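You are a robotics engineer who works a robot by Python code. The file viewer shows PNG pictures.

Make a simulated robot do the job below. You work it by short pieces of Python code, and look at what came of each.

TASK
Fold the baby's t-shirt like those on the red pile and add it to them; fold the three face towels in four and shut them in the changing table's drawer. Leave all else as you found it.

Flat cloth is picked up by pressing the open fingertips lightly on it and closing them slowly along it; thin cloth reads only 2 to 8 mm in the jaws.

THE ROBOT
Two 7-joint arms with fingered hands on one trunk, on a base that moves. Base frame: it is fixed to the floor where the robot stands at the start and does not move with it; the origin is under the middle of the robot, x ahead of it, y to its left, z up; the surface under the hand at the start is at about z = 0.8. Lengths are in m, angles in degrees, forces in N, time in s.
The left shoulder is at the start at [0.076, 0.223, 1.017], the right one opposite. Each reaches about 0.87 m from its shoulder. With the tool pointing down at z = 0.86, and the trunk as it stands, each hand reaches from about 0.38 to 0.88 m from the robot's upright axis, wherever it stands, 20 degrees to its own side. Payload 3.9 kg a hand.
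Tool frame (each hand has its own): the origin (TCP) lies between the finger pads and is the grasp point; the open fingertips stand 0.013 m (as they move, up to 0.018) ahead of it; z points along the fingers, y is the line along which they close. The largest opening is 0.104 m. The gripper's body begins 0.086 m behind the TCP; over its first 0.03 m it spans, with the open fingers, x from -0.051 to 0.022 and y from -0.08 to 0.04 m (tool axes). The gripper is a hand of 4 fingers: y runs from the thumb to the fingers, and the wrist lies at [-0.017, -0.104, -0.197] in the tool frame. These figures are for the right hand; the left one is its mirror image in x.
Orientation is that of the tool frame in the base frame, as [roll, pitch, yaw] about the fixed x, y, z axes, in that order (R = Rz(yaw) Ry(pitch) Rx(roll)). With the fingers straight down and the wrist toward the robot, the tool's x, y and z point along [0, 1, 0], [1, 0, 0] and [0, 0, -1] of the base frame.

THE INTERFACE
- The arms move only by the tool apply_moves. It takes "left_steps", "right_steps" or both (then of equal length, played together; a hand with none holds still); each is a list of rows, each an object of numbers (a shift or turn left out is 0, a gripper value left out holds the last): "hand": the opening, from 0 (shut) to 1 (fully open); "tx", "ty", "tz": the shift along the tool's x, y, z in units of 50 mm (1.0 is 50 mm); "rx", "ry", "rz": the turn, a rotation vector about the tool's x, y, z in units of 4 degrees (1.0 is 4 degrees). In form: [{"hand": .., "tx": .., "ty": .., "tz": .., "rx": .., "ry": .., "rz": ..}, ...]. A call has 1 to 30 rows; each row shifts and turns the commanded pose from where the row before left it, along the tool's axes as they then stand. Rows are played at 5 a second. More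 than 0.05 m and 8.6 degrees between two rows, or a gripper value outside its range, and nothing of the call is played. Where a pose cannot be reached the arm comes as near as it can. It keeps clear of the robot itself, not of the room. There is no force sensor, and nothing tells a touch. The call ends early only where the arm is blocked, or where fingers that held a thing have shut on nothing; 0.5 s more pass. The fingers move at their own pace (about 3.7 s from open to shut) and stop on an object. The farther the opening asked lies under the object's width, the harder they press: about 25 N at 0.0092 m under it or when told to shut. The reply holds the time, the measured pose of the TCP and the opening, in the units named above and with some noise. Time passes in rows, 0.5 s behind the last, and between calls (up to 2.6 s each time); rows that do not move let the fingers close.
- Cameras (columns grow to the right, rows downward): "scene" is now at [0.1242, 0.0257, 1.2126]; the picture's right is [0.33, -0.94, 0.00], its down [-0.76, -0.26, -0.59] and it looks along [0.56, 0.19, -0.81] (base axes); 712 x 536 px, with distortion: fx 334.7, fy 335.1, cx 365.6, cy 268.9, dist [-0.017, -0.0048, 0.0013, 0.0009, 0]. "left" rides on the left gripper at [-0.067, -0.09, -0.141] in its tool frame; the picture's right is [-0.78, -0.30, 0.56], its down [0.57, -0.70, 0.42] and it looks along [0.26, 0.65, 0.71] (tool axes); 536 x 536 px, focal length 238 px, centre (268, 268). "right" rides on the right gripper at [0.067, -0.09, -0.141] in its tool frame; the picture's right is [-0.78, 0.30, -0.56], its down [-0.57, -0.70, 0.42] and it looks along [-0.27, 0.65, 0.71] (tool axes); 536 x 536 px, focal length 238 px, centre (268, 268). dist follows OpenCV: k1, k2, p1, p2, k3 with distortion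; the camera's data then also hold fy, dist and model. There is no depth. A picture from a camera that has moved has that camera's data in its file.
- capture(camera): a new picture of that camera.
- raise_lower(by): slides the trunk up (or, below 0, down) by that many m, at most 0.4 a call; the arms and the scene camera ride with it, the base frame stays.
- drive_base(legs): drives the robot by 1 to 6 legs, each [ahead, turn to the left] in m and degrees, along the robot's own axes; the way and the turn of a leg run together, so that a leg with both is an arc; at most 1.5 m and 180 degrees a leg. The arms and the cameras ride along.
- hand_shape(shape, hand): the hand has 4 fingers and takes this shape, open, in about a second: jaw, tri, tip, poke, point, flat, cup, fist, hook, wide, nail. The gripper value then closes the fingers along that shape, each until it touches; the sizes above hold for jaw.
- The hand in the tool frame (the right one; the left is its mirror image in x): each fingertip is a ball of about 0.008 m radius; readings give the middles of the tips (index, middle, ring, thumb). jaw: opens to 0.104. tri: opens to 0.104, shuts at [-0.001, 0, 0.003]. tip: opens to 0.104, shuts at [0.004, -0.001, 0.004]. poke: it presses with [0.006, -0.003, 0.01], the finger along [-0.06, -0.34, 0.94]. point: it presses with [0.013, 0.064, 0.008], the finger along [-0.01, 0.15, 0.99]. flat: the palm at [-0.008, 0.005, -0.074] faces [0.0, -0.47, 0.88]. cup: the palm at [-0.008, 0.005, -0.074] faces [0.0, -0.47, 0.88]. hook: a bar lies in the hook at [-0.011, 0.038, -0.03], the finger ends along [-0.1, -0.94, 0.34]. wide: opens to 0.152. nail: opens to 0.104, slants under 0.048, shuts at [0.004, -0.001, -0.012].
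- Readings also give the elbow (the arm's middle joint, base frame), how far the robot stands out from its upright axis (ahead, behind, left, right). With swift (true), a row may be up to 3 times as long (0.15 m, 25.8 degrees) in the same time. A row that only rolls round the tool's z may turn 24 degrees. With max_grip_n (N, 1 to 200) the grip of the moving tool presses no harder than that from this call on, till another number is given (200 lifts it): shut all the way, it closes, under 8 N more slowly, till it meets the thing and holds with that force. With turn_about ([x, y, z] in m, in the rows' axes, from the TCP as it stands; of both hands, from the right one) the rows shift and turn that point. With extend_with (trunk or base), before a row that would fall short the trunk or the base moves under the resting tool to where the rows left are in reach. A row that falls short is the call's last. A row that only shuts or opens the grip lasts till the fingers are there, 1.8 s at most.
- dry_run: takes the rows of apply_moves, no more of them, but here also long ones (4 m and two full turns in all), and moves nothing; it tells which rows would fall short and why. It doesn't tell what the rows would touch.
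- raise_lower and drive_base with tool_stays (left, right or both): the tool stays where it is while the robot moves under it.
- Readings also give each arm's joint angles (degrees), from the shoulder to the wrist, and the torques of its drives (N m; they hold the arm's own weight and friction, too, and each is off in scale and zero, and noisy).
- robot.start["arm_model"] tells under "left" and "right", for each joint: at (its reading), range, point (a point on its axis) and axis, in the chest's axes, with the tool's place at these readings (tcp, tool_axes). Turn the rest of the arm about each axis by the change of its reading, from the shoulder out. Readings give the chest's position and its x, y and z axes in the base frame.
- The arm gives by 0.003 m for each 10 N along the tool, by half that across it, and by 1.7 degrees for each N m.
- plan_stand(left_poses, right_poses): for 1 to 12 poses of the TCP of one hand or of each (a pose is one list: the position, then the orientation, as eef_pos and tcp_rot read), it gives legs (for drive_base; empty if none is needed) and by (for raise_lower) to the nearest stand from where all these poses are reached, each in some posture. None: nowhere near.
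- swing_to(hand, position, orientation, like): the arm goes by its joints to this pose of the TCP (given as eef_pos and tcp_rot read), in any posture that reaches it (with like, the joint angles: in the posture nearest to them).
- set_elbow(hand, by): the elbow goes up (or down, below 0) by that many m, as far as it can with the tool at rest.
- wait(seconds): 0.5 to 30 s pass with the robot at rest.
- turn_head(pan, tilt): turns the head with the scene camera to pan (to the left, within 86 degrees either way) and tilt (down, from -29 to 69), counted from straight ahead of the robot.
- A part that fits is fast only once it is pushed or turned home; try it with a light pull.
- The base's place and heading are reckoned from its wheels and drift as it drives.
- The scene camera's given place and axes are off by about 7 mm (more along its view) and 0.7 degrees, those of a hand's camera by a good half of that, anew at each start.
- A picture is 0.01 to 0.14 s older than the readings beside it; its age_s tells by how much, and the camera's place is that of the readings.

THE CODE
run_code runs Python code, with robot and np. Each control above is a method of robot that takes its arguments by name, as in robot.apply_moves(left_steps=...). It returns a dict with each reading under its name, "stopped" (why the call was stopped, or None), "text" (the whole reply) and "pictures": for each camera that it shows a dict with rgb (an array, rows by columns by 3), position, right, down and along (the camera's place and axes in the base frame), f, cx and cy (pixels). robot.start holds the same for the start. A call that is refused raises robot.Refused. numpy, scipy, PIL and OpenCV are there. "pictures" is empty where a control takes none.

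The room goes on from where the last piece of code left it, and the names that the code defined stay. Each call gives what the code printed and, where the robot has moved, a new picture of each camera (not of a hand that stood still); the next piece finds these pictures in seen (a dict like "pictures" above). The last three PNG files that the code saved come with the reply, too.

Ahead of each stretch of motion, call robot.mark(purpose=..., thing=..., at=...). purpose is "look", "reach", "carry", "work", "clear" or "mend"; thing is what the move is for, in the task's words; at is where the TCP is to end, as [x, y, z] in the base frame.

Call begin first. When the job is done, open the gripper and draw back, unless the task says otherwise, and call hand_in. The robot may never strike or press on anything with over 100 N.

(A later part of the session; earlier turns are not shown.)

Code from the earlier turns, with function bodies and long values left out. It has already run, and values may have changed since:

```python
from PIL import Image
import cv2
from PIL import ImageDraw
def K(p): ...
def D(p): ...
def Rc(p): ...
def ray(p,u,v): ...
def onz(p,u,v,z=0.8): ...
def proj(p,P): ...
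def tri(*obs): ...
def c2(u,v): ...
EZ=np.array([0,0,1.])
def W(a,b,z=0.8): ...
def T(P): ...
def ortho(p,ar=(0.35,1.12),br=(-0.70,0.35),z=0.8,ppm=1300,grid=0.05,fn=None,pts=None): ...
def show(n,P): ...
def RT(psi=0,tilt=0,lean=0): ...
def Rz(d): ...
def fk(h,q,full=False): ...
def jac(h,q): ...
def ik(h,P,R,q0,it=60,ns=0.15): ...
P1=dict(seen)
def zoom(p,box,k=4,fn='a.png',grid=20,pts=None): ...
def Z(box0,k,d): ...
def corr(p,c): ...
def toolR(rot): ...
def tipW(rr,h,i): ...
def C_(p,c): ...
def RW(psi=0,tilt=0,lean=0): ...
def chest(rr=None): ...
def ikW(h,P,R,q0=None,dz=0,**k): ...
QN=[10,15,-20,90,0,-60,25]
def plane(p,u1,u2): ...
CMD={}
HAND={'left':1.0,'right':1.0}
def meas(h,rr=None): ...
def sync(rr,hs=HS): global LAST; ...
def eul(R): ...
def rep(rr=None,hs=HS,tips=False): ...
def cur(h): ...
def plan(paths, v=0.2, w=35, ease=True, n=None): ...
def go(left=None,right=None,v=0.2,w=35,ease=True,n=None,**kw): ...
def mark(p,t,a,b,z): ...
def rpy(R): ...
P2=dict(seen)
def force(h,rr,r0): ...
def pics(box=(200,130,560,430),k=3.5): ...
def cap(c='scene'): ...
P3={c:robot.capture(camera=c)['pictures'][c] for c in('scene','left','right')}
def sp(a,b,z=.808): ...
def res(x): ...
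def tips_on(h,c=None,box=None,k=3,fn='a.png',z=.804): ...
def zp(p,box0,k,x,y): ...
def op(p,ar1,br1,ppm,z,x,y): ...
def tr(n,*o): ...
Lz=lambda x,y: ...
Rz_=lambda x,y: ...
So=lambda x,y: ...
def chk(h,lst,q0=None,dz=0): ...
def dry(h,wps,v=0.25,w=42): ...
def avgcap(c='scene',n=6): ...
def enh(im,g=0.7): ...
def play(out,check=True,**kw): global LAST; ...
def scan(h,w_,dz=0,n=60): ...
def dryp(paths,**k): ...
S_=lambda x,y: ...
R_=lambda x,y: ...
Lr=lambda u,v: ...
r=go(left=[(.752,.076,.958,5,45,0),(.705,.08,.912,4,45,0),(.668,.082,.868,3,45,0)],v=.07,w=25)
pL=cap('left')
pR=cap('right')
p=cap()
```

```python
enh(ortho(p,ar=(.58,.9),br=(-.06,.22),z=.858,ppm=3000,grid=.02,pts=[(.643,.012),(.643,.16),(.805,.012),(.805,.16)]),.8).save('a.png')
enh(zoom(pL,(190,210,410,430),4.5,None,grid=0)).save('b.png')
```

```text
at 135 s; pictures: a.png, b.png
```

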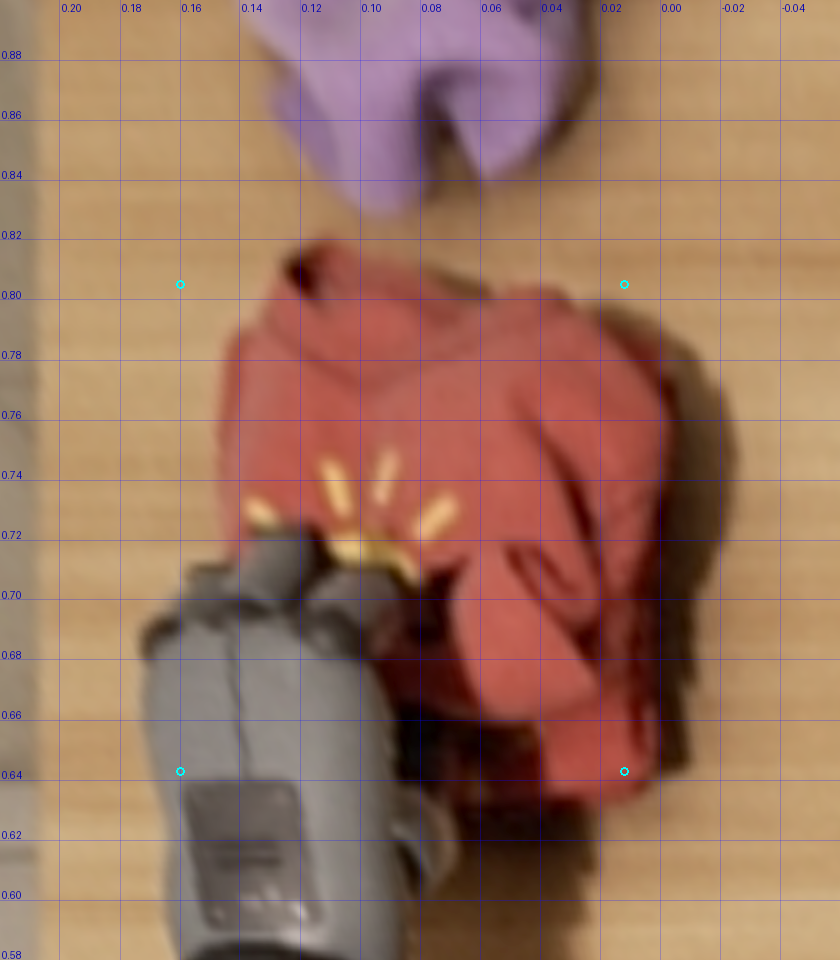

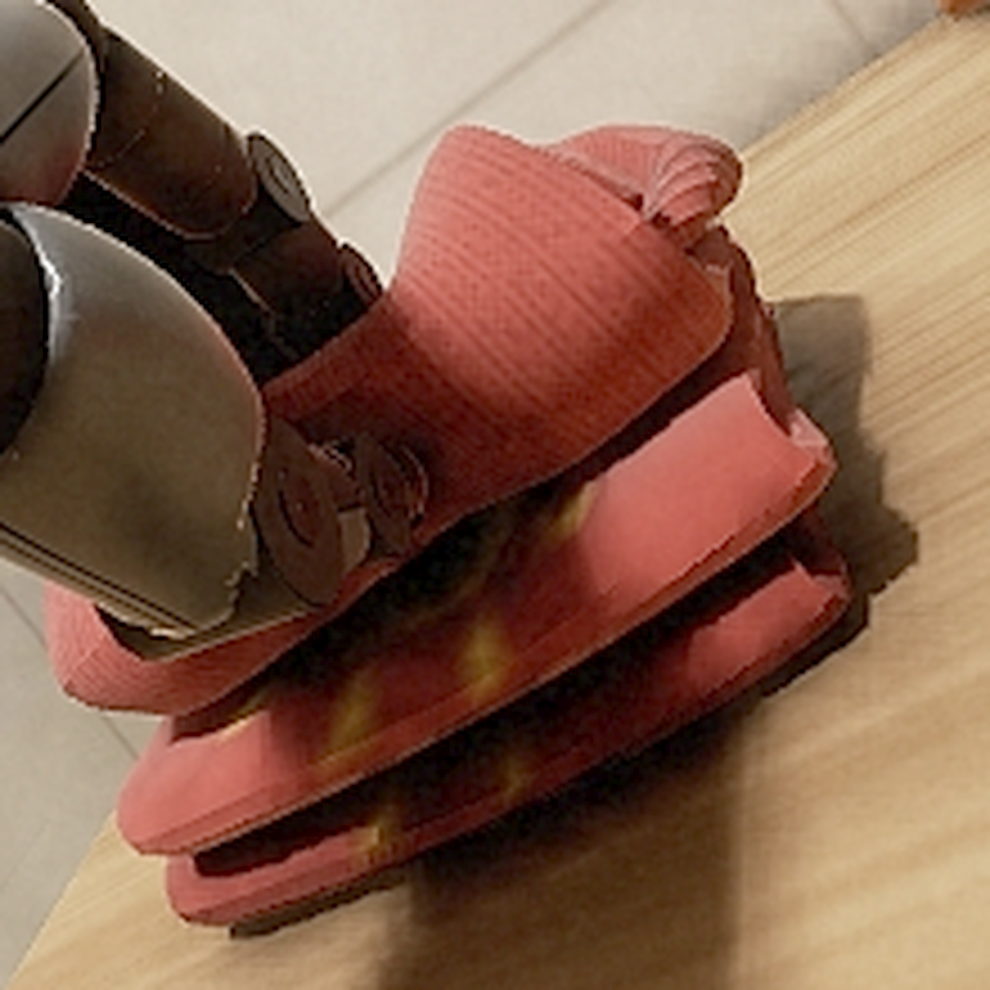

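```python
mark('clear',"baby's t-shirt",.56,-.02,.93)
r=go(left=[(.662,.082,.868,3,45,0,.28)],n=6,ease=False)
r=go(left=[(.63,.082,.866,3,45,0,.32),(.595,.075,.87,3,42,0,.36),(.57,.02,.91,0,25,0,.45),(.58,-.03,.96,0,10,0,.5)],v=.09);rep(hs=['left'])
pL=avgcap('left');pR=avgcap('right');p=avgcap()
enh(zoom(p,(170,230,290,340),8,None,grid=0)).save('a.png');enh(zoom(pR,(150,30,270,130),7,None,grid=0)).save('b.png')
```

```text
l t141.9 [ 0.58   -0.0307  0.959 ] [ 0.4 10.1 -0.3] err [-0.  -0.7 -1. ] w 0.0507 q [-26  15 -16 128  -6 -54  19] tau [3.82, 0.52, 2.39, 8.2, -0.72, 0.48, 0.13] elb [0.1  0.01 1.09]
at 142 s; pictures: scene, left, a.png, b.png
```

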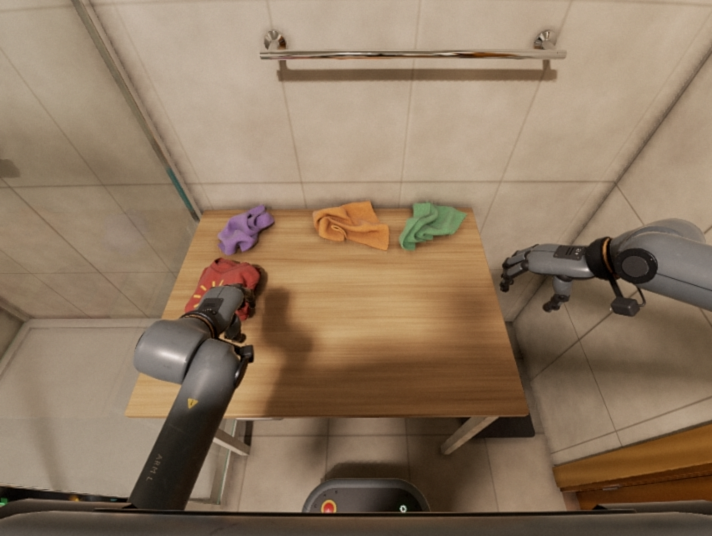

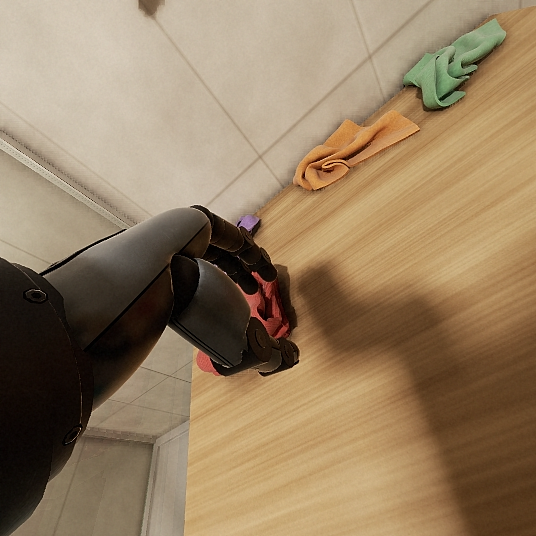

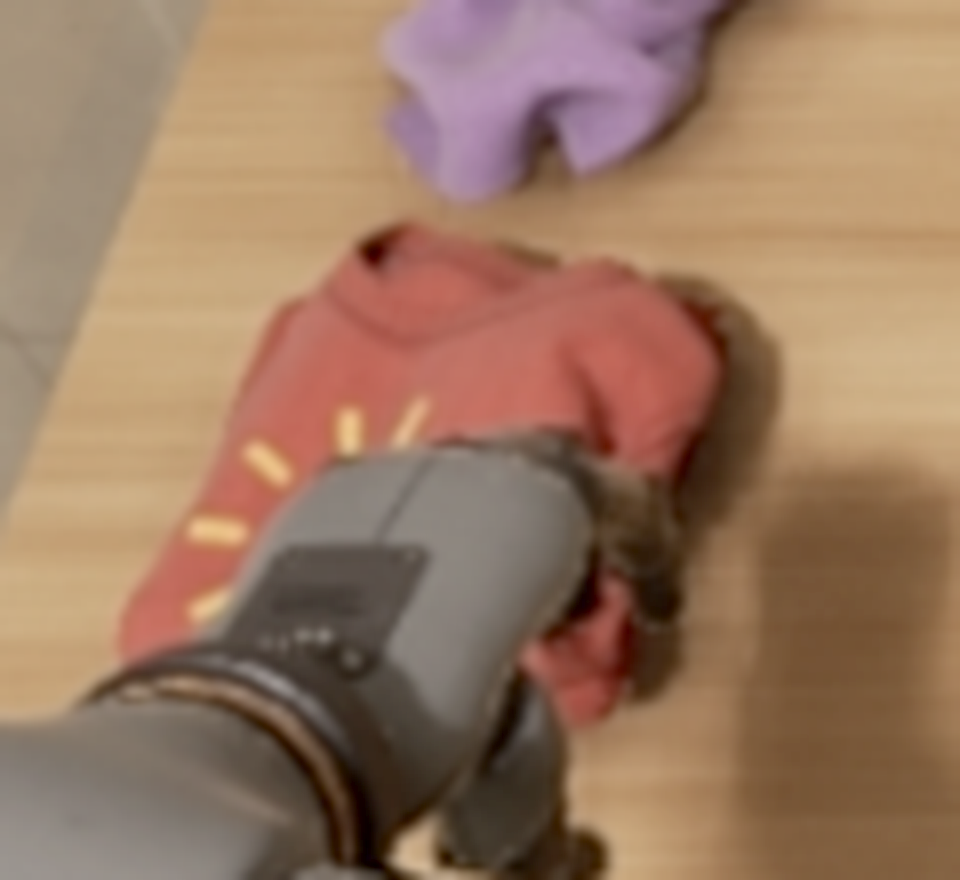

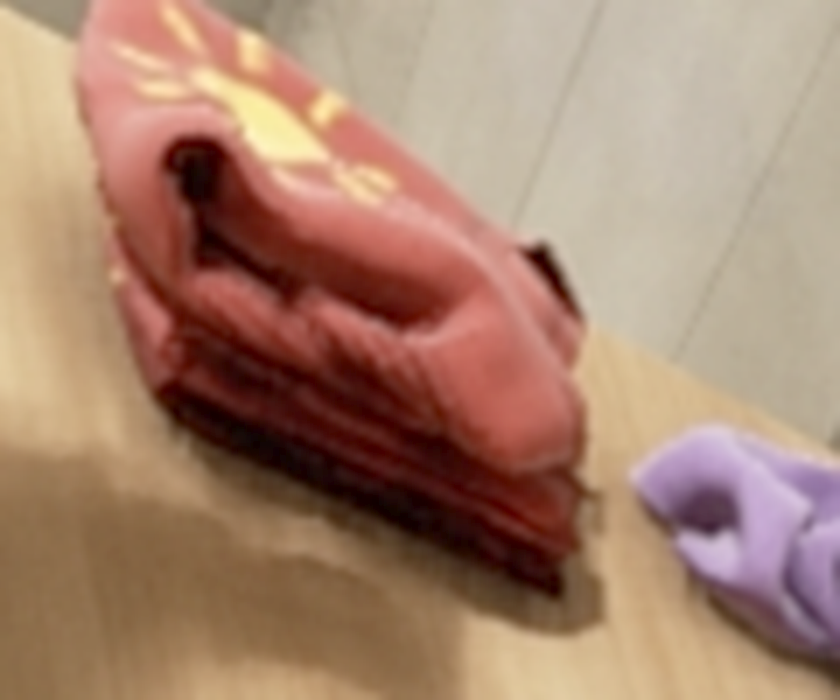

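```python
mark('clear',"baby's t-shirt",.64,-.14,.97)
r=go(left=[(.64,-.14,.97,35,0,0,.55)],v=.15);rep(hs=['left'])
pL=avgcap('left');p=avgcap()
enh(zoom(p,(170,230,290,340),8,None,grid=0)).save('a.png')
enh(ortho(p,ar=(.58,.9),br=(-.06,.22),z=.858,ppm=3000,grid=.02,pts=[(.643,.012),(.643,.16),(.805,.012),(.805,.16)]),.8).save('b.png')
```

```text
l t143.8 [ 0.6408 -0.1398  0.9697] [34.9  0.1 -0.1] err [ 0.8  0.2 -0.3] w 0.0564 q [  3   5 -33 106 -28 -91  65] tau [10.13, -2.3, 2.65, 7.85, -1.01, 0.18, -0.03] elb [ 0.25 -0.04  1.07]
at 144 s; pictures: scene, left, a.png, b.png
```

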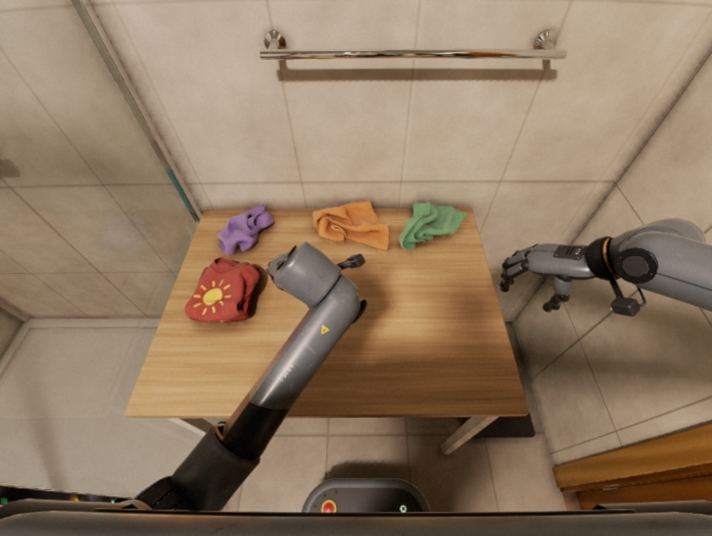

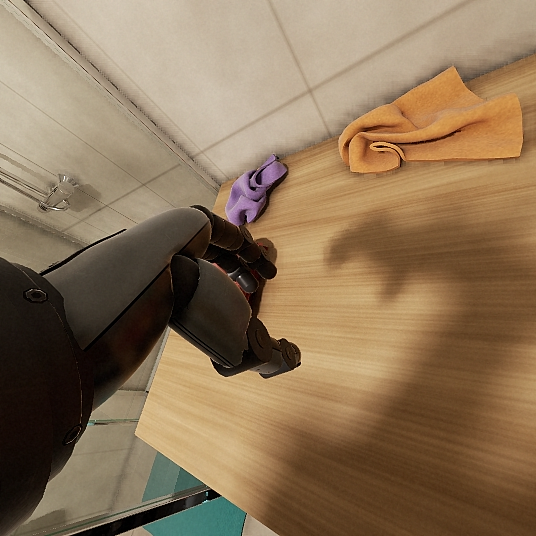

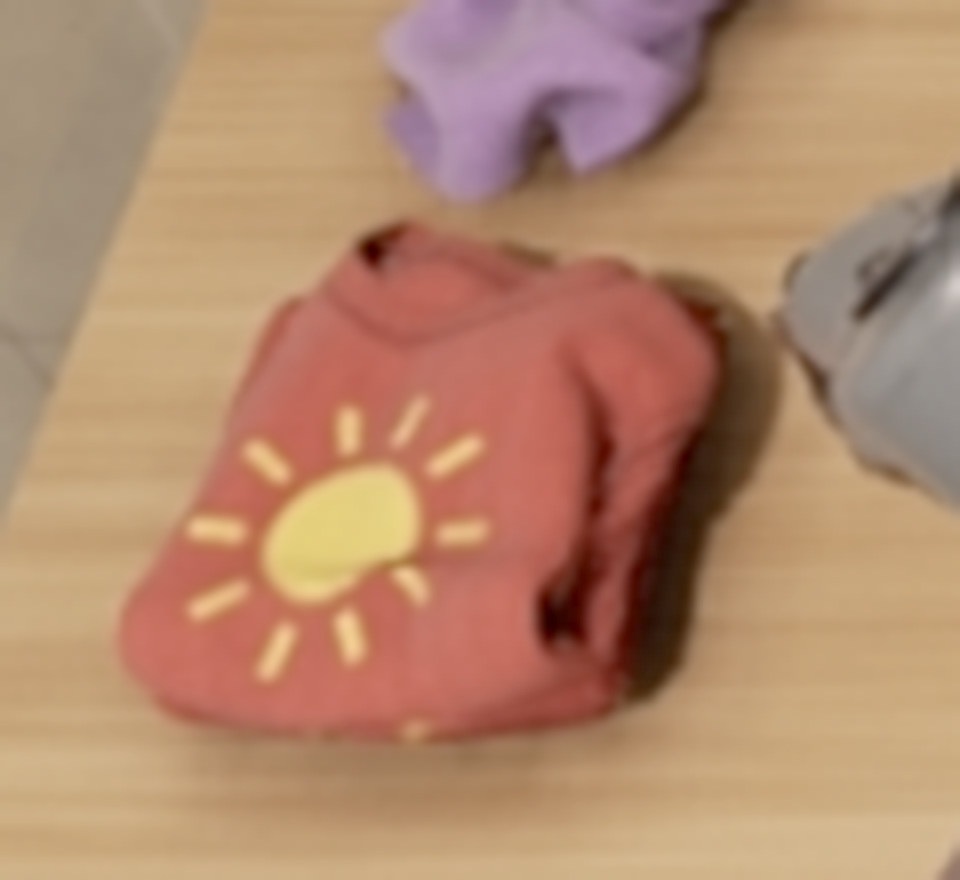

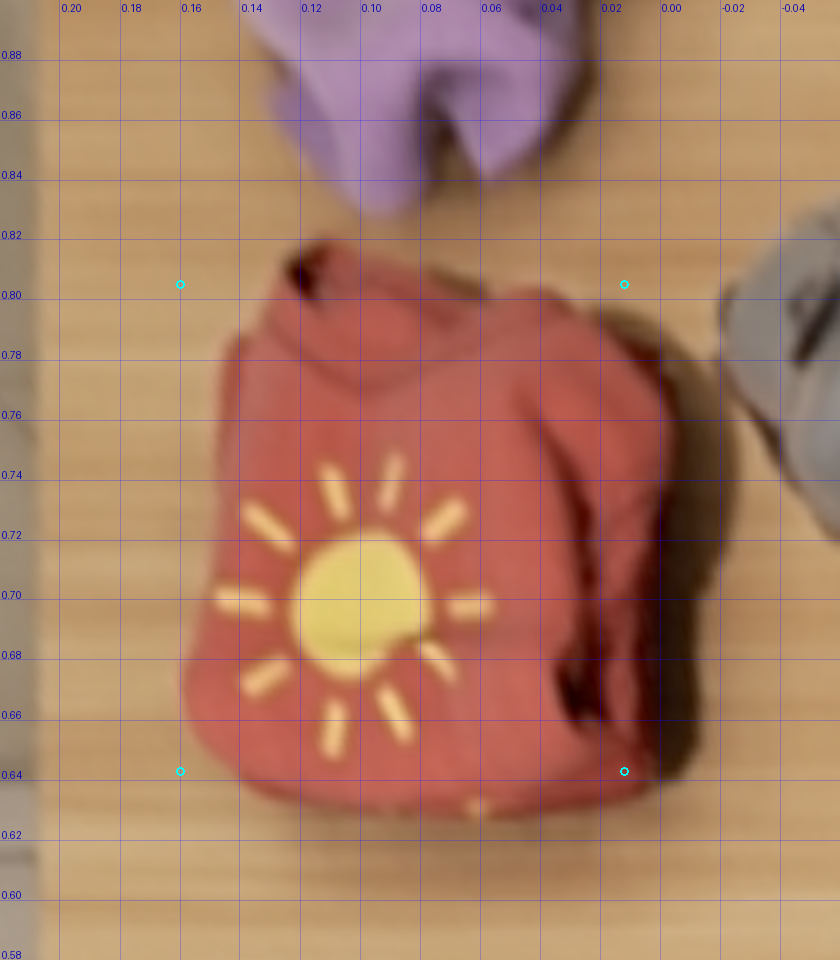

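```python
pR=avgcap('right')
enh(zoom(pR,(140,10,270,130),7,None,grid=0)).save('b.png')
S_=lambda x,y:zp(p,(170,230),8,x,y);R_=lambda x,y:zp(pR,(150,30),7,x,y)
tr('sun',S_(342,535),R_(262,120))
tr('right near',S_(548,598),R_(195,140))
tr('crease end',S_(575,350),R_(480,285))
tr('neck',S_(372,250),R_(540,255))
tr('ray',S_(457,455),R_(360,183))
tr('pile corner',S_(615,690),R_(180,335))
```

```text
sun [0.6898 0.0928 0.8717] [0.0007 0.0007]
right near [0.6545 0.0172 0.8904] [0.0011 0.0011]
crease end [0.7489 0.0311 0.8851] [0.0015 0.0015]
neck [0.7992 0.1132 0.8693] [0.0002 0.0002]
ray [0.7126 0.0599 0.8824] [0.0019 0.0019]
pile corner [0.6595 0.0144 0.8362] [0.0034 0.0034]
at 144 s; pictures: b.png
```

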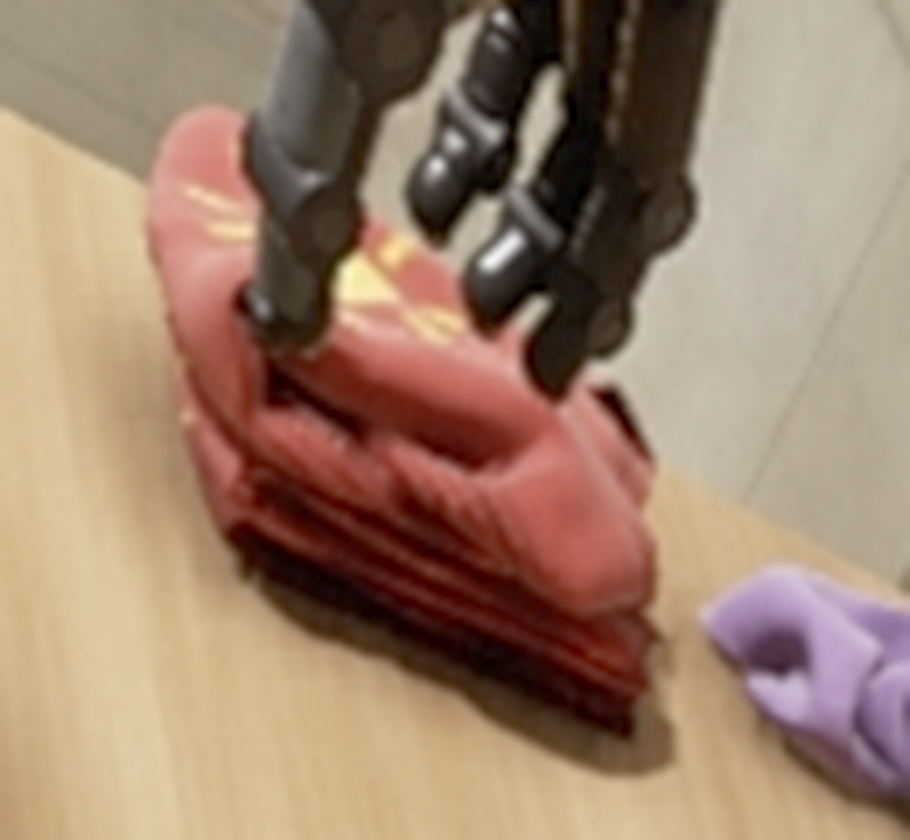

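```python
mark('work',"baby's t-shirt",.70,.04,.87)
r=robot.hand_shape(shape='flat',hand='left');LAST=r;HAND['left']=1.0;rep(hs=['left'],tips=True)
r=go(left=[(.68,-.03,.93,12,18,0),(.695,.04,.87,0,26,0)],v=.15);rep(hs=['left'],tips=True)
print([T(tipW(LAST,'left',i)).round(3) for i in range(4)])
pR=avgcap('right');enh(zoom(pR,(120,0,290,130),6,None,grid=0)).save('b.png')
```

```text
l t144.7 [ 0.6411 -0.1401  0.9697] [34.9  0.1 -0.2] err [ 1.1 -0.1 -0.3] w 0.096 q [  3   5 -33 106 -28 -91  65] tau [10.37, -3.1, 1.94, 8.05, -1.13, 0.22, 0.12] elb [ 0.25 -0.04  1.07]
   tips [[-0.0159, 0.0912, -0.0192], [0.0108, 0.1008, -0.0125], [0.0373, 0.0915, -0.0184], [-0.045, 0.053, -0.0451]]
l t147.0 [0.6957 0.039  0.8685] [ 0.1 26.2 -0.1] err [ 0.7 -1.  -1.5] w 0.0 q [-10  28 -18  86 -35 -12  65] tau [7.78, 3.73, 6.59, 6.59, -0.46, 0.38, 0.06] elb [0.19 0.08 1.1 ]
   tips [[-0.0171, 0.0949, -0.0251], [0.0106, 0.1065, -0.0185], [0.0388, 0.0974, -0.0237], [-0.0406, 0.0565, -0.0478]]
[array([0.77 , 0.022, 0.933]), array([0.783, 0.05 , 0.932]), array([0.773, 0.078, 0.933]), array([ 0.725, -0.001,  0.936])]
at 147 s; pictures: scene, left, b.png
```

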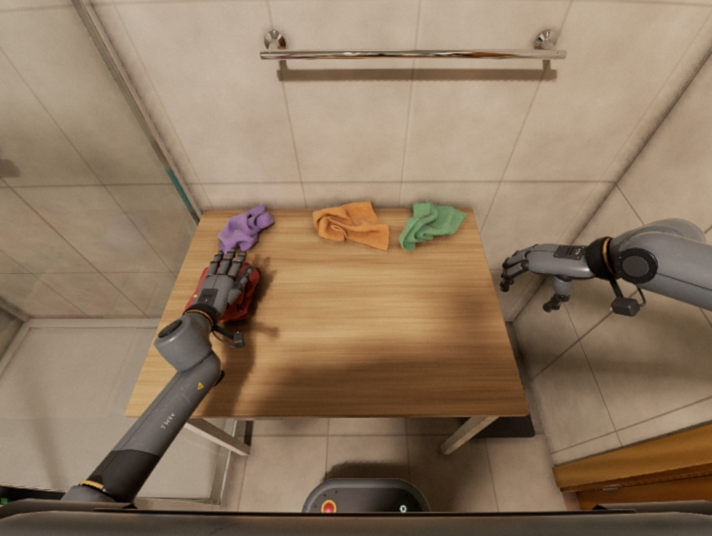

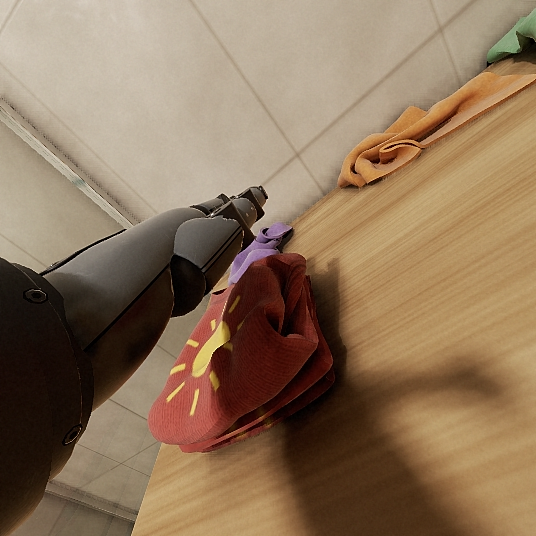

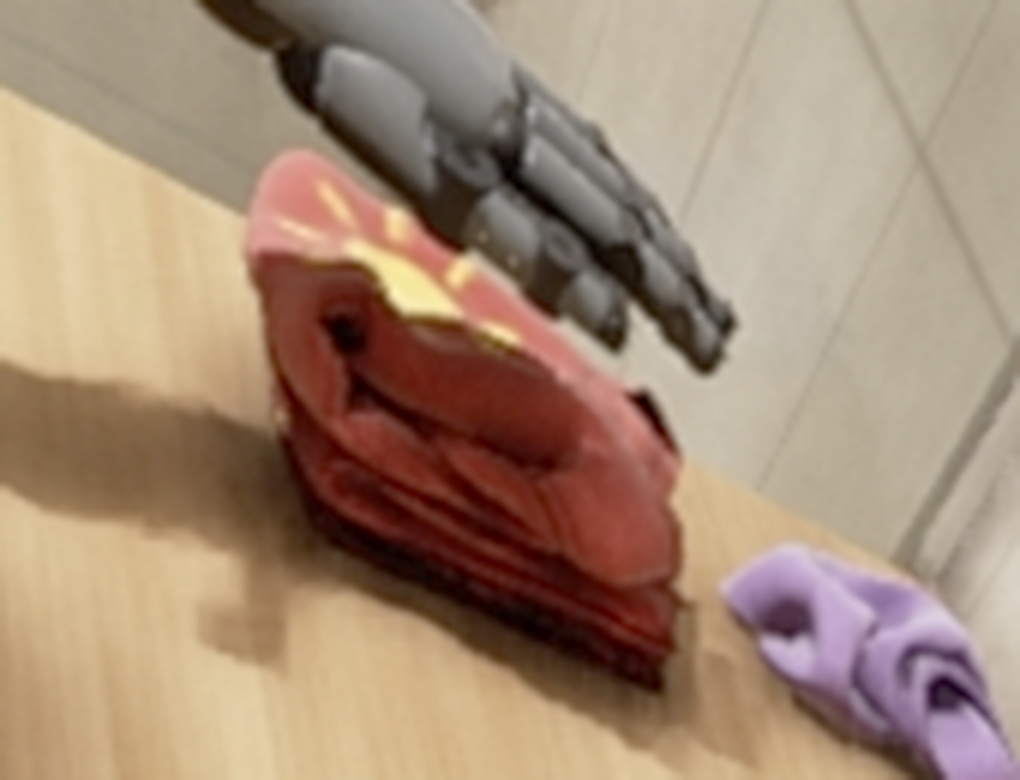

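```python
enh(zoom(cap('left'),(130,230,360,470),4,None,grid=0)).save('a.png')
mark('work',"baby's t-shirt",.70,.04,.802)
r=go(left=[(.70,.04,.81,0,25,0)],v=.05);rep(hs=['left'],tips=True)
if (meas('left')[0]-CMD['left'][0])[2]<0.0015:
    r=go(left=[(.70,.04,.802,0,25,0)],v=.03);rep(hs=['left'],tips=True)
pR=avgcap('right');enh(zoom(pR,(120,0,290,130),6,None,grid=0)).save('b.png')
```

```text
l t148.9 [0.7    0.0389 0.8091] [ 0.3 25.2 -0.1] err [-0.  -1.1 -0.9] w 0.0 q [ -6  16  -9  71 -42  -2  59] tau [9.03, 2.62, 3.84, 7.33, -0.35, 0.39, 0.11] elb [0.21 0.03 1.07]
   tips [[-0.0171, 0.0949, -0.0251], [0.0106, 0.1065, -0.0185], [0.0388, 0.0974, -0.0237], [-0.0406, 0.0565, -0.0478]]
l t150.2 [0.7013 0.0392 0.8013] [ 0.1 25.3 -0.1] err [ 1.3 -0.8 -0.7] w 0.0 q [ -5  13  -7  68 -42   0  57] tau [7.89, 1.89, 3.89, 7.08, -0.38, 0.41, 0.0] elb [0.21 0.02 1.07]
   tips [[-0.0171, 0.0949, -0.0251], [0.0106, 0.1065, -0.0185], [0.0388, 0.0974, -0.0237], [-0.0406, 0.0565, -0.0478]]
at 154 s; pictures: scene, left, a.png, b.png
```

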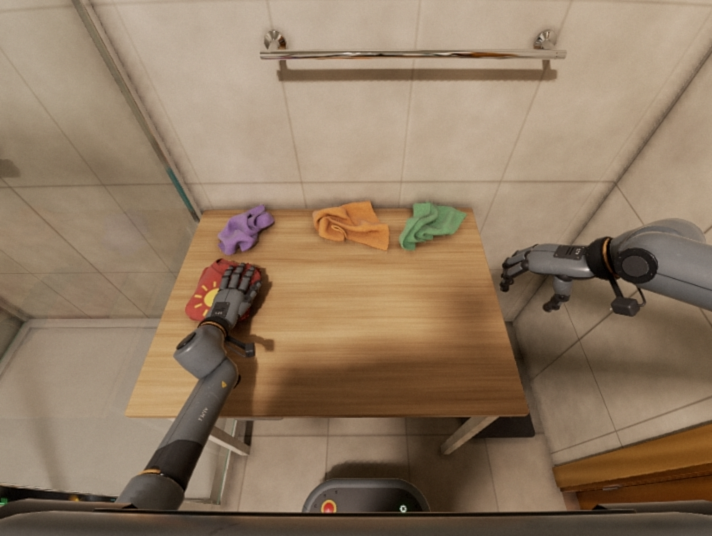

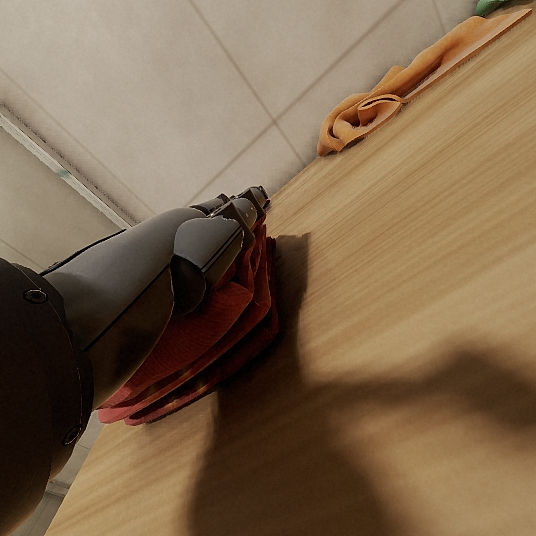

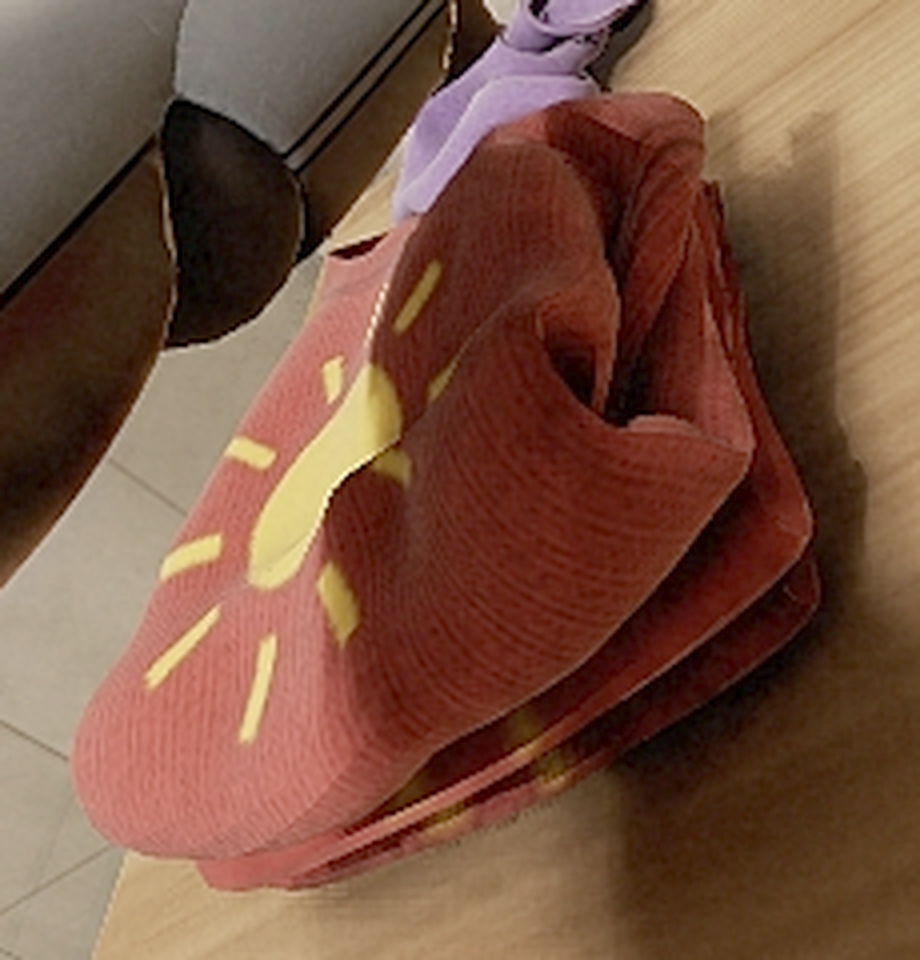

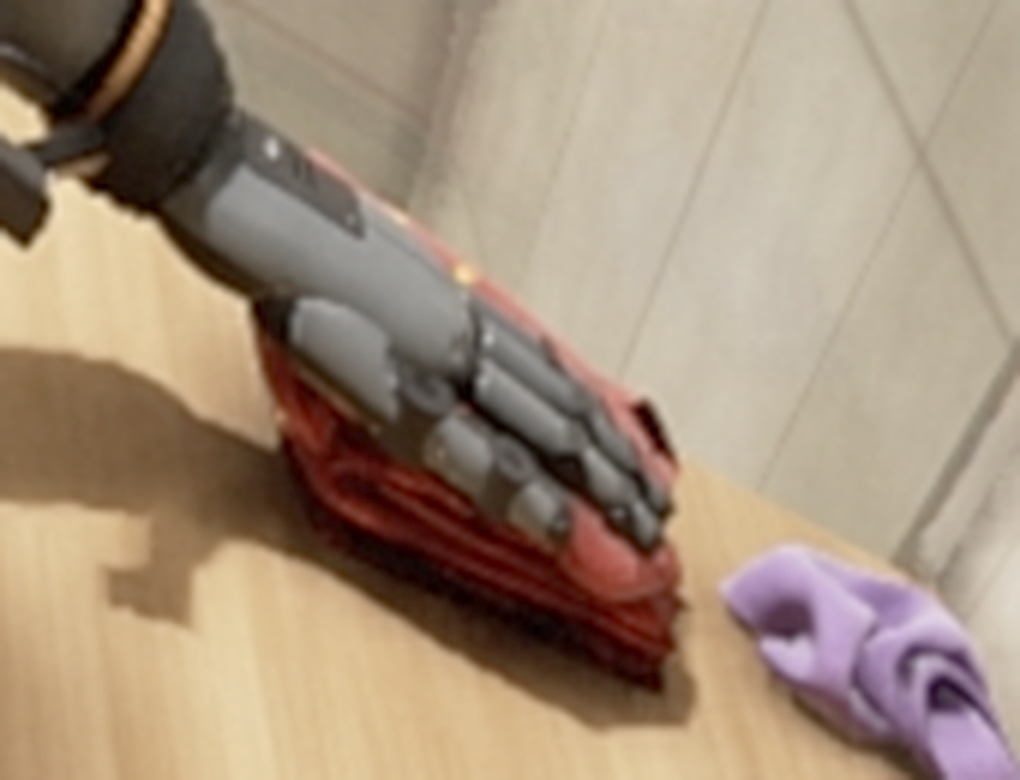

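```python
r=go(left=[(.70,.04,.794,0,25,0)],v=.03);rep(hs=['left'])
mark('work',"baby's t-shirt",.70,.115,.797)
r=go(left=[(.70,.045,.835,0,25,0),(.70,.08,.848,0,25,0),(.70,.112,.835,0,25,0),(.70,.115,.796,0,25,0)],v=.07);rep(hs=['left'])
mark('clear',"baby's t-shirt",.66,.03,.89)
r=go(left=[(.70,.11,.85,0,25,0),(.66,.03,.89,0,22,0)],v=.12);rep(hs=['left'])
pR=avgcap('right');enh(zoom(pR,(120,0,290,130),6,None,grid=0)).save('b.png')
pL=avgcap('left');enh(zoom(pL,(130,230,360,470),4,None,grid=0)).save('a.png')
```

```text
l t158.5 [0.7006 0.0385 0.7942] [ 0.1 25.4 -0.1] err [ 0.6 -1.5  0.2] w 0.0 q [ -4  11  -5  66 -43   1  55] tau [7.09, 1.51, 3.05, 6.05, -0.27, 0.11, 0.03] elb [0.21 0.01 1.07]
l t161.6 [0.7014 0.1131 0.7975] [ 0.3 25.4 -0.6] err [ 1.4 -1.9  1.5] w 0.096 q [ -2  22  -7  61 -32   6  55] tau [6.28, 4.76, 3.22, 5.03, -0.18, -0.08, -0.07] elb [0.22 0.06 1.08]
l t164.3 [0.6609 0.0293 0.8896] [ 0.3 22.5 -0.2] err [ 0.9 -0.7 -0.4] w 0.096 q [-13  42 -26  98 -31 -22  74] tau [7.09, 5.05, 7.24, 5.87, -0.44, 0.18, 0.06] elb [0.17 0.13 1.13]
at 164 s; pictures: scene, left, b.png, a.png
```

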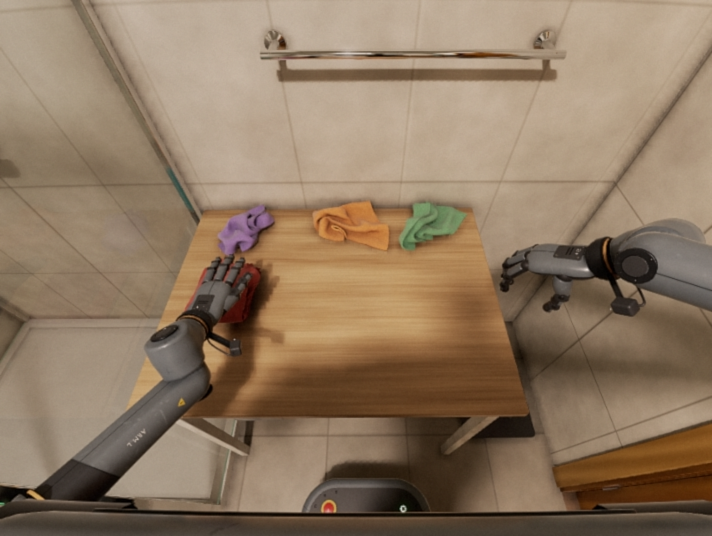

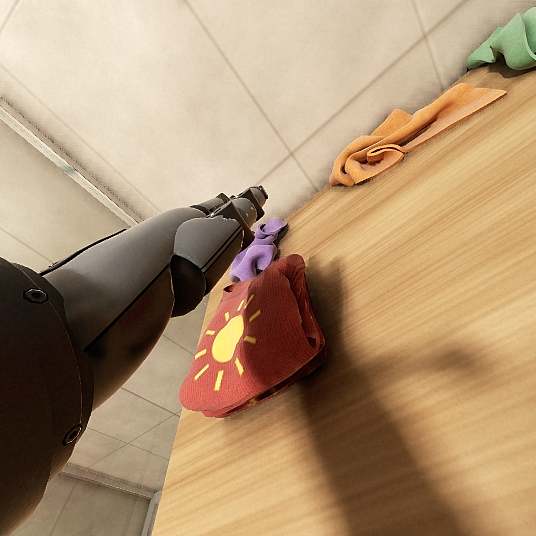

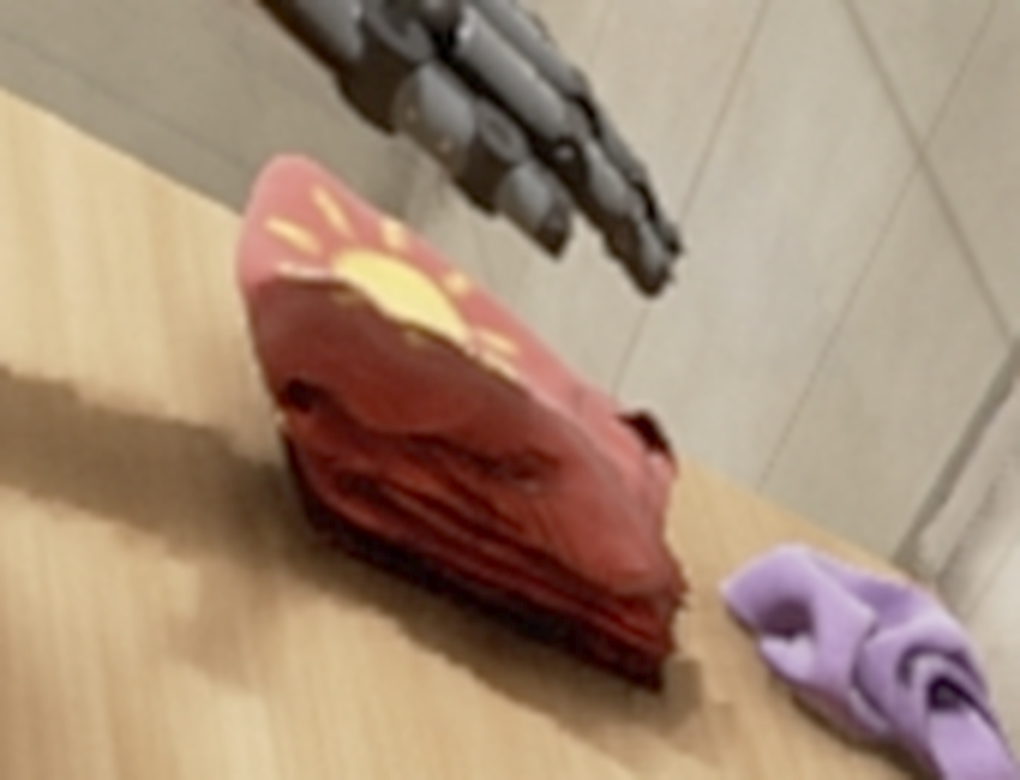

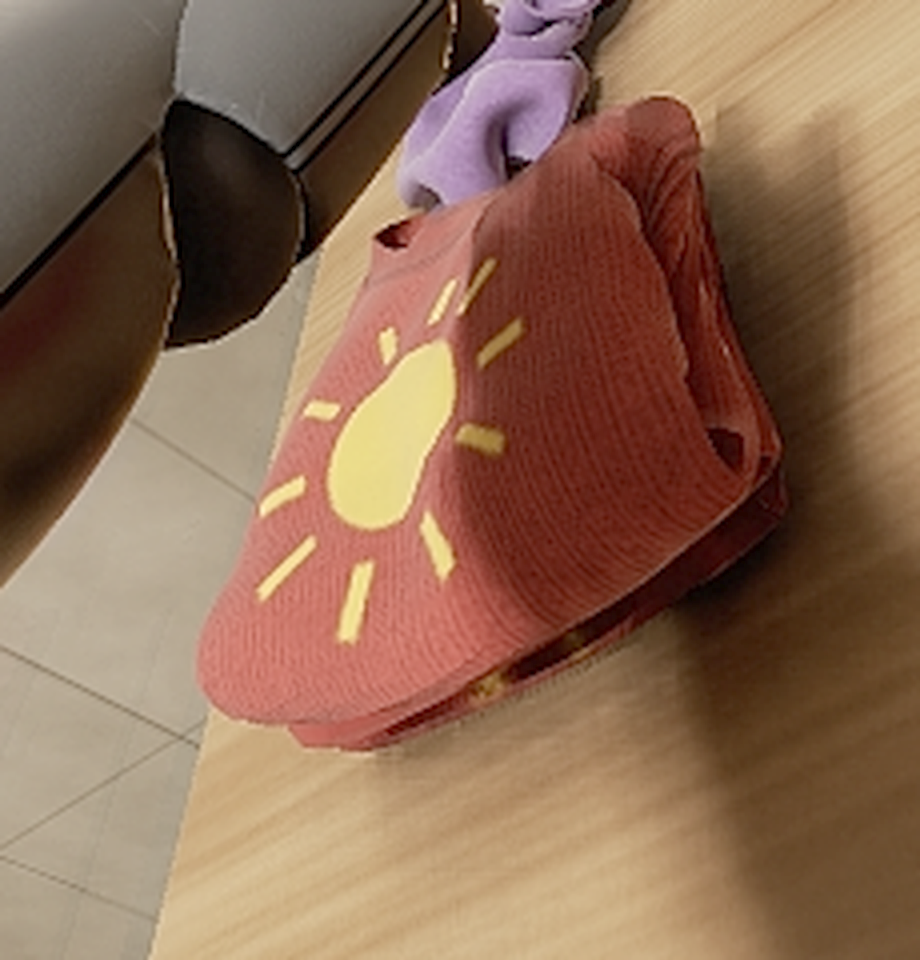

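```python
p=avgcap()
def montage(ims,fn,cols=2):
    w=max(i.size[0] for i in ims);h=max(i.size[1] for i in ims);rows=-(-len(ims)//cols)
    M=Image.new('RGB',(w*cols,h*rows),(255,255,255))
    for k,i in enumerate(ims): M.paste(i,((k%cols)*w,(k//cols)*h))
    M.save(fn)
def view(p,P,rad=0.14,size=640,up=None,ppm=None):
    # re-aim a picture at world point P (table coords), upright
    Pw=W(*P);o=np.array(p['position']);al=Pw-o;d=np.linalg.norm(al);al/=d
    rt=np.cross(al,EZ if up is None else up);rt/=np.linalg.norm(rt);dn=np.cross(al,rt);f=size/2*d/rad
    uu,vv=np.meshgrid(np.arange(size)-size/2,np.arange(size)-size/2)
    X=o+(uu[...,None]*rt+vv[...,None]*dn)/f+al
    uv=proj(p,X.reshape(-1,3)).reshape(size,size,2).astype(np.float32)
    rgb=cv2.remap(np.ascontiguousarray(p['rgb']),uv[...,0],uv[...,1],cv2.INTER_LANCZOS4)
    return dict(position=o,right=rt,down=dn,along=al,f=f,cx=size/2,cy=size/2,rgb=rgb)
def vim(v,g=0.8,grid=100):
    im=enh(Image.fromarray(v['rgb']),g);d=ImageDraw.Draw(im,'RGBA');n=im.size[0]
    for k in range(grid,n,grid):
        d.line([k,0,k,8],fill=(0,0,255,255));d.line([0,k,8,k],fill=(0,0,255,255));d.text((k+2,2),str(k),fill=(0,0,200,255));d.text((2,k+1),str(k),fill=(0,0,200,255))
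    return im
VO=[view(q,(.97,-.235,.815),.16) for q in(C_(P3['scene'],'scene'),C_(P2['right'],'right'),C_(P1['left'],'left'),C_(P1['right'],'right'))]
montage([vim(v) for v in VO],'a.png')
print(T(chest()[0]))
for dz in(0,-.07,-.14):
    print(dz);chk('right',[(.90,-.32,.812,0,0),(.92,-.42,.82,0,0)],QN,dz);chk('left',[(.94,-.16,.82,0,0),(.9,.08,.83,0,0)],QN,dz)
```

```text
[ 0.13603051 -0.27076017  1.3561    ]
0
r (0.9, -0.32, 0.812, 0, 0) [  61.   -5. -142.    9.   95.  -18.   67.] 0.065 5 elb [ 0.44 -0.42  1.19] wr [ 0.74 -0.36  1.02]
r (0.92, -0.42, 0.82, 0, 0) [  61.    5. -138.   13.   99.  -13.   58.] 0.063 9 elb [ 0.46 -0.46  1.2 ] wr [ 0.76 -0.45  1.02]
l (0.94, -0.16, 0.82, 0, 0) [  61.    2. -138.   10.   98.  -15.   59.] 0.087 8 elb [ 0.45 -0.1   1.19] wr [ 0.76 -0.12  1.03]
l (0.9, 0.08, 0.83, 0, 0) [ 57.  32. -98.  31.  88. -13.  25.] 0.048 29 elb [0.46 0.04 1.22] wr [0.75 0.09 1.03]
-0.07
r (0.9, -0.32, 0.812, 0, 0) [  70.    1. -126.   20.   87.  -24.   63.] 0.019 18 elb [ 0.47 -0.42  1.17] wr [ 0.78 -0.34  1.01]
r (0.92, -0.42, 0.82, 0, 0) [  69.   10. -113.   21.   87.  -22.   46.] 0.017 19 elb [ 0.48 -0.47  1.17] wr [ 0.8  -0.44  1.02]
l (0.94, -0.16, 0.82, 0, 0) [  67.    3. -117.   10.   97.  -24.   41.] 0.051 8 elb [ 0.47 -0.11  1.15] wr [ 0.79 -0.13  1.01]
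l (0.9, 0.08, 0.83, 0, 0) [ 60.  28. -75.  21.  87. -27.   4.] 0.005 19 elb [0.48 0.01 1.17] wr [0.79 0.1  1.03]
-0.14
r (0.9, -0.32, 0.812, 0, 0) [ 60.   3. -45.  30.  21. -46.  44.] 0.0 26 elb [ 0.47 -0.44  1.08] wr [ 0.8  -0.34  1.01]
r (0.92, -0.42, 0.82, 0, 0) [ 59.  15. -48.  35.  33. -45.  35.] 0.0 33 elb [ 0.48 -0.5   1.09] wr [ 0.82 -0.44  1.02]
l (0.94, -0.16, 0.82, 0, 0) [  74.   10. -103.   21.   84.  -31.   42.] 0.009 19 elb [ 0.5  -0.09  1.13] wr [ 0.83 -0.14  1.02]
l (0.9, 0.08, 0.83, 0, 0) [ 61.  46. -76.  50.  72. -33.  26.] 0.0 48 elb [0.46 0.09 1.14] wr [0.8  0.1  1.03]
at 164 s; pictures: a.png
```

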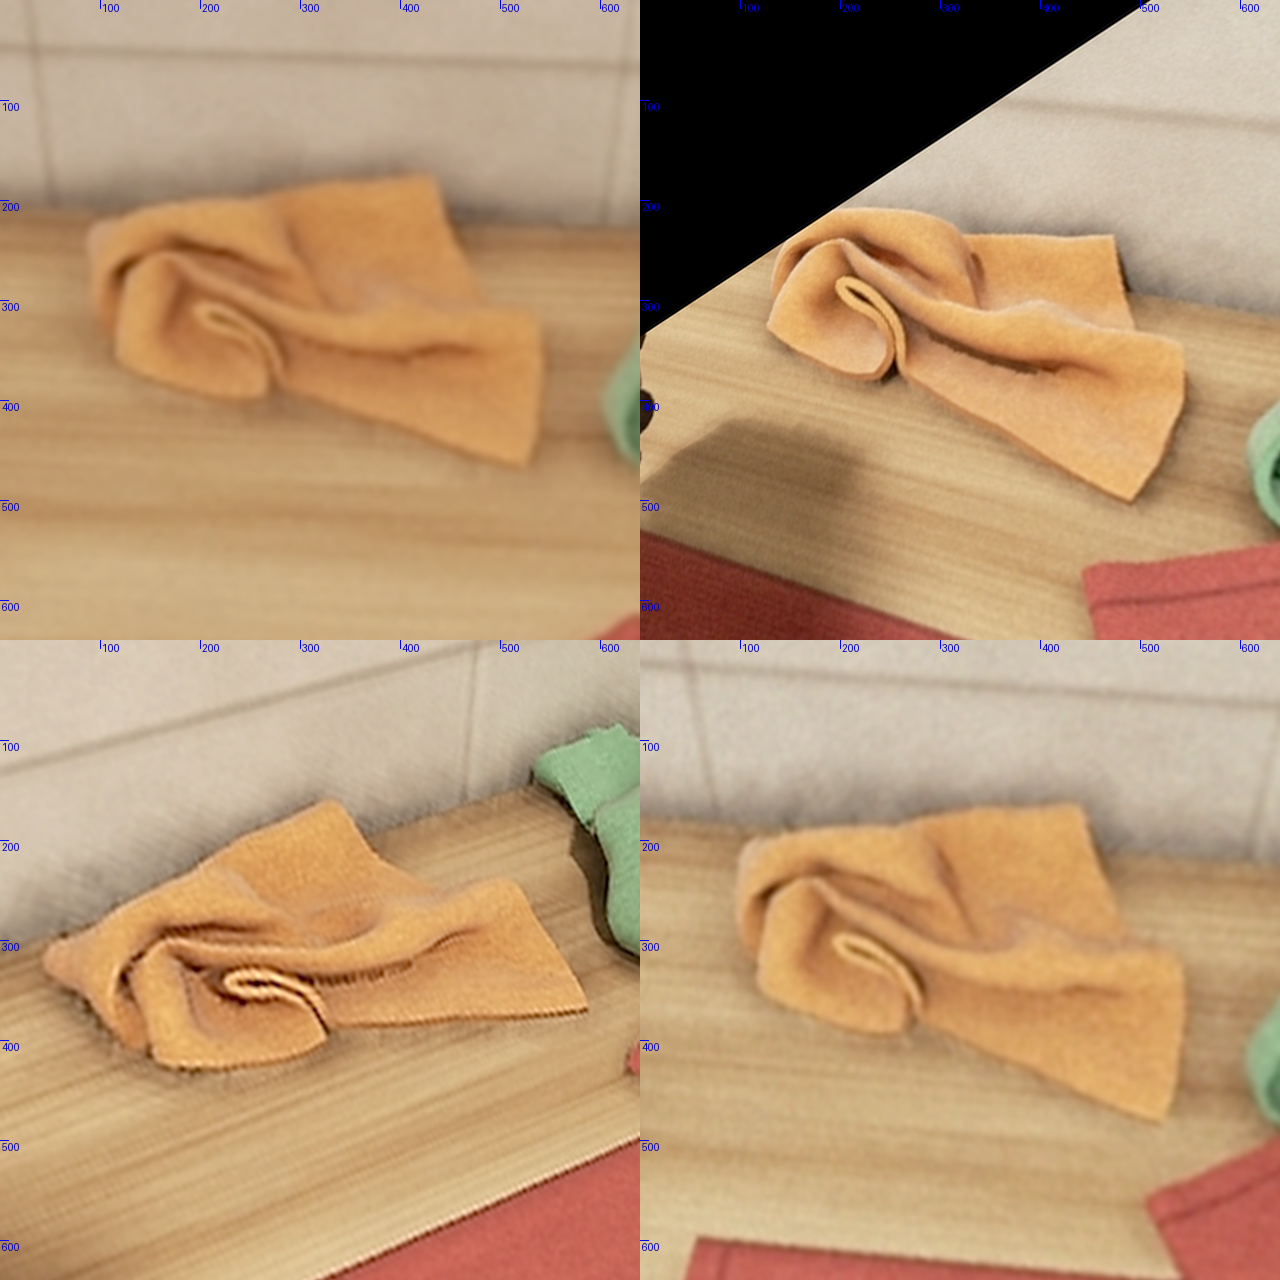

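```python
def tv(n,V,*uv): return tr(n,*[(v,*q) for v,q in zip(V,uv) if q is not None])
tv('B',VO,(118,354),(127,328),(156,425),(117,345))
tv('A',VO,(527,467),(491,500),(587,372),(524,484))
tv('loop top',VO,(197,310),(198,285),(226,342),(196,298))
tv('loop foot',VO,(270,392),(250,372),(325,392),(268,388))
tv('ridge',VO,(165,255),(203,240),(170,300),(172,237))
tv('C',VO,(433,177),(474,236),(333,160),(441,165))
tv('right bump',VO,(540,318),(543,343),(515,240),(541,315))
v=view(cap('left'),(.96,-.2,.815),.13,800);vim(v).save('a.png')
```

```text
B [ 0.949  -0.1356  0.8047] [0.0014 0.0043 0.0017 0.0024]
A [ 0.8867 -0.3378  0.8039] [0.0008 0.0014 0.0013 0.0024]
loop top [ 0.9567 -0.1762  0.8333] [0.0016 0.0035 0.0023 0.004 ]
loop foot [ 0.9298 -0.2148  0.8055] [0.0025 0.0021 0.0026 0.002 ]
ridge [ 0.9873 -0.16    0.8425] [0.0039 0.0028 0.0034 0.0044]
C [ 1.0641 -0.2908  0.8353] [0.0023 0.0024 0.0024 0.0034]
right bump [ 0.9633 -0.3433  0.8313] [0.0024 0.0017 0.002  0.005 ]
at 164 s; pictures: a.png
```

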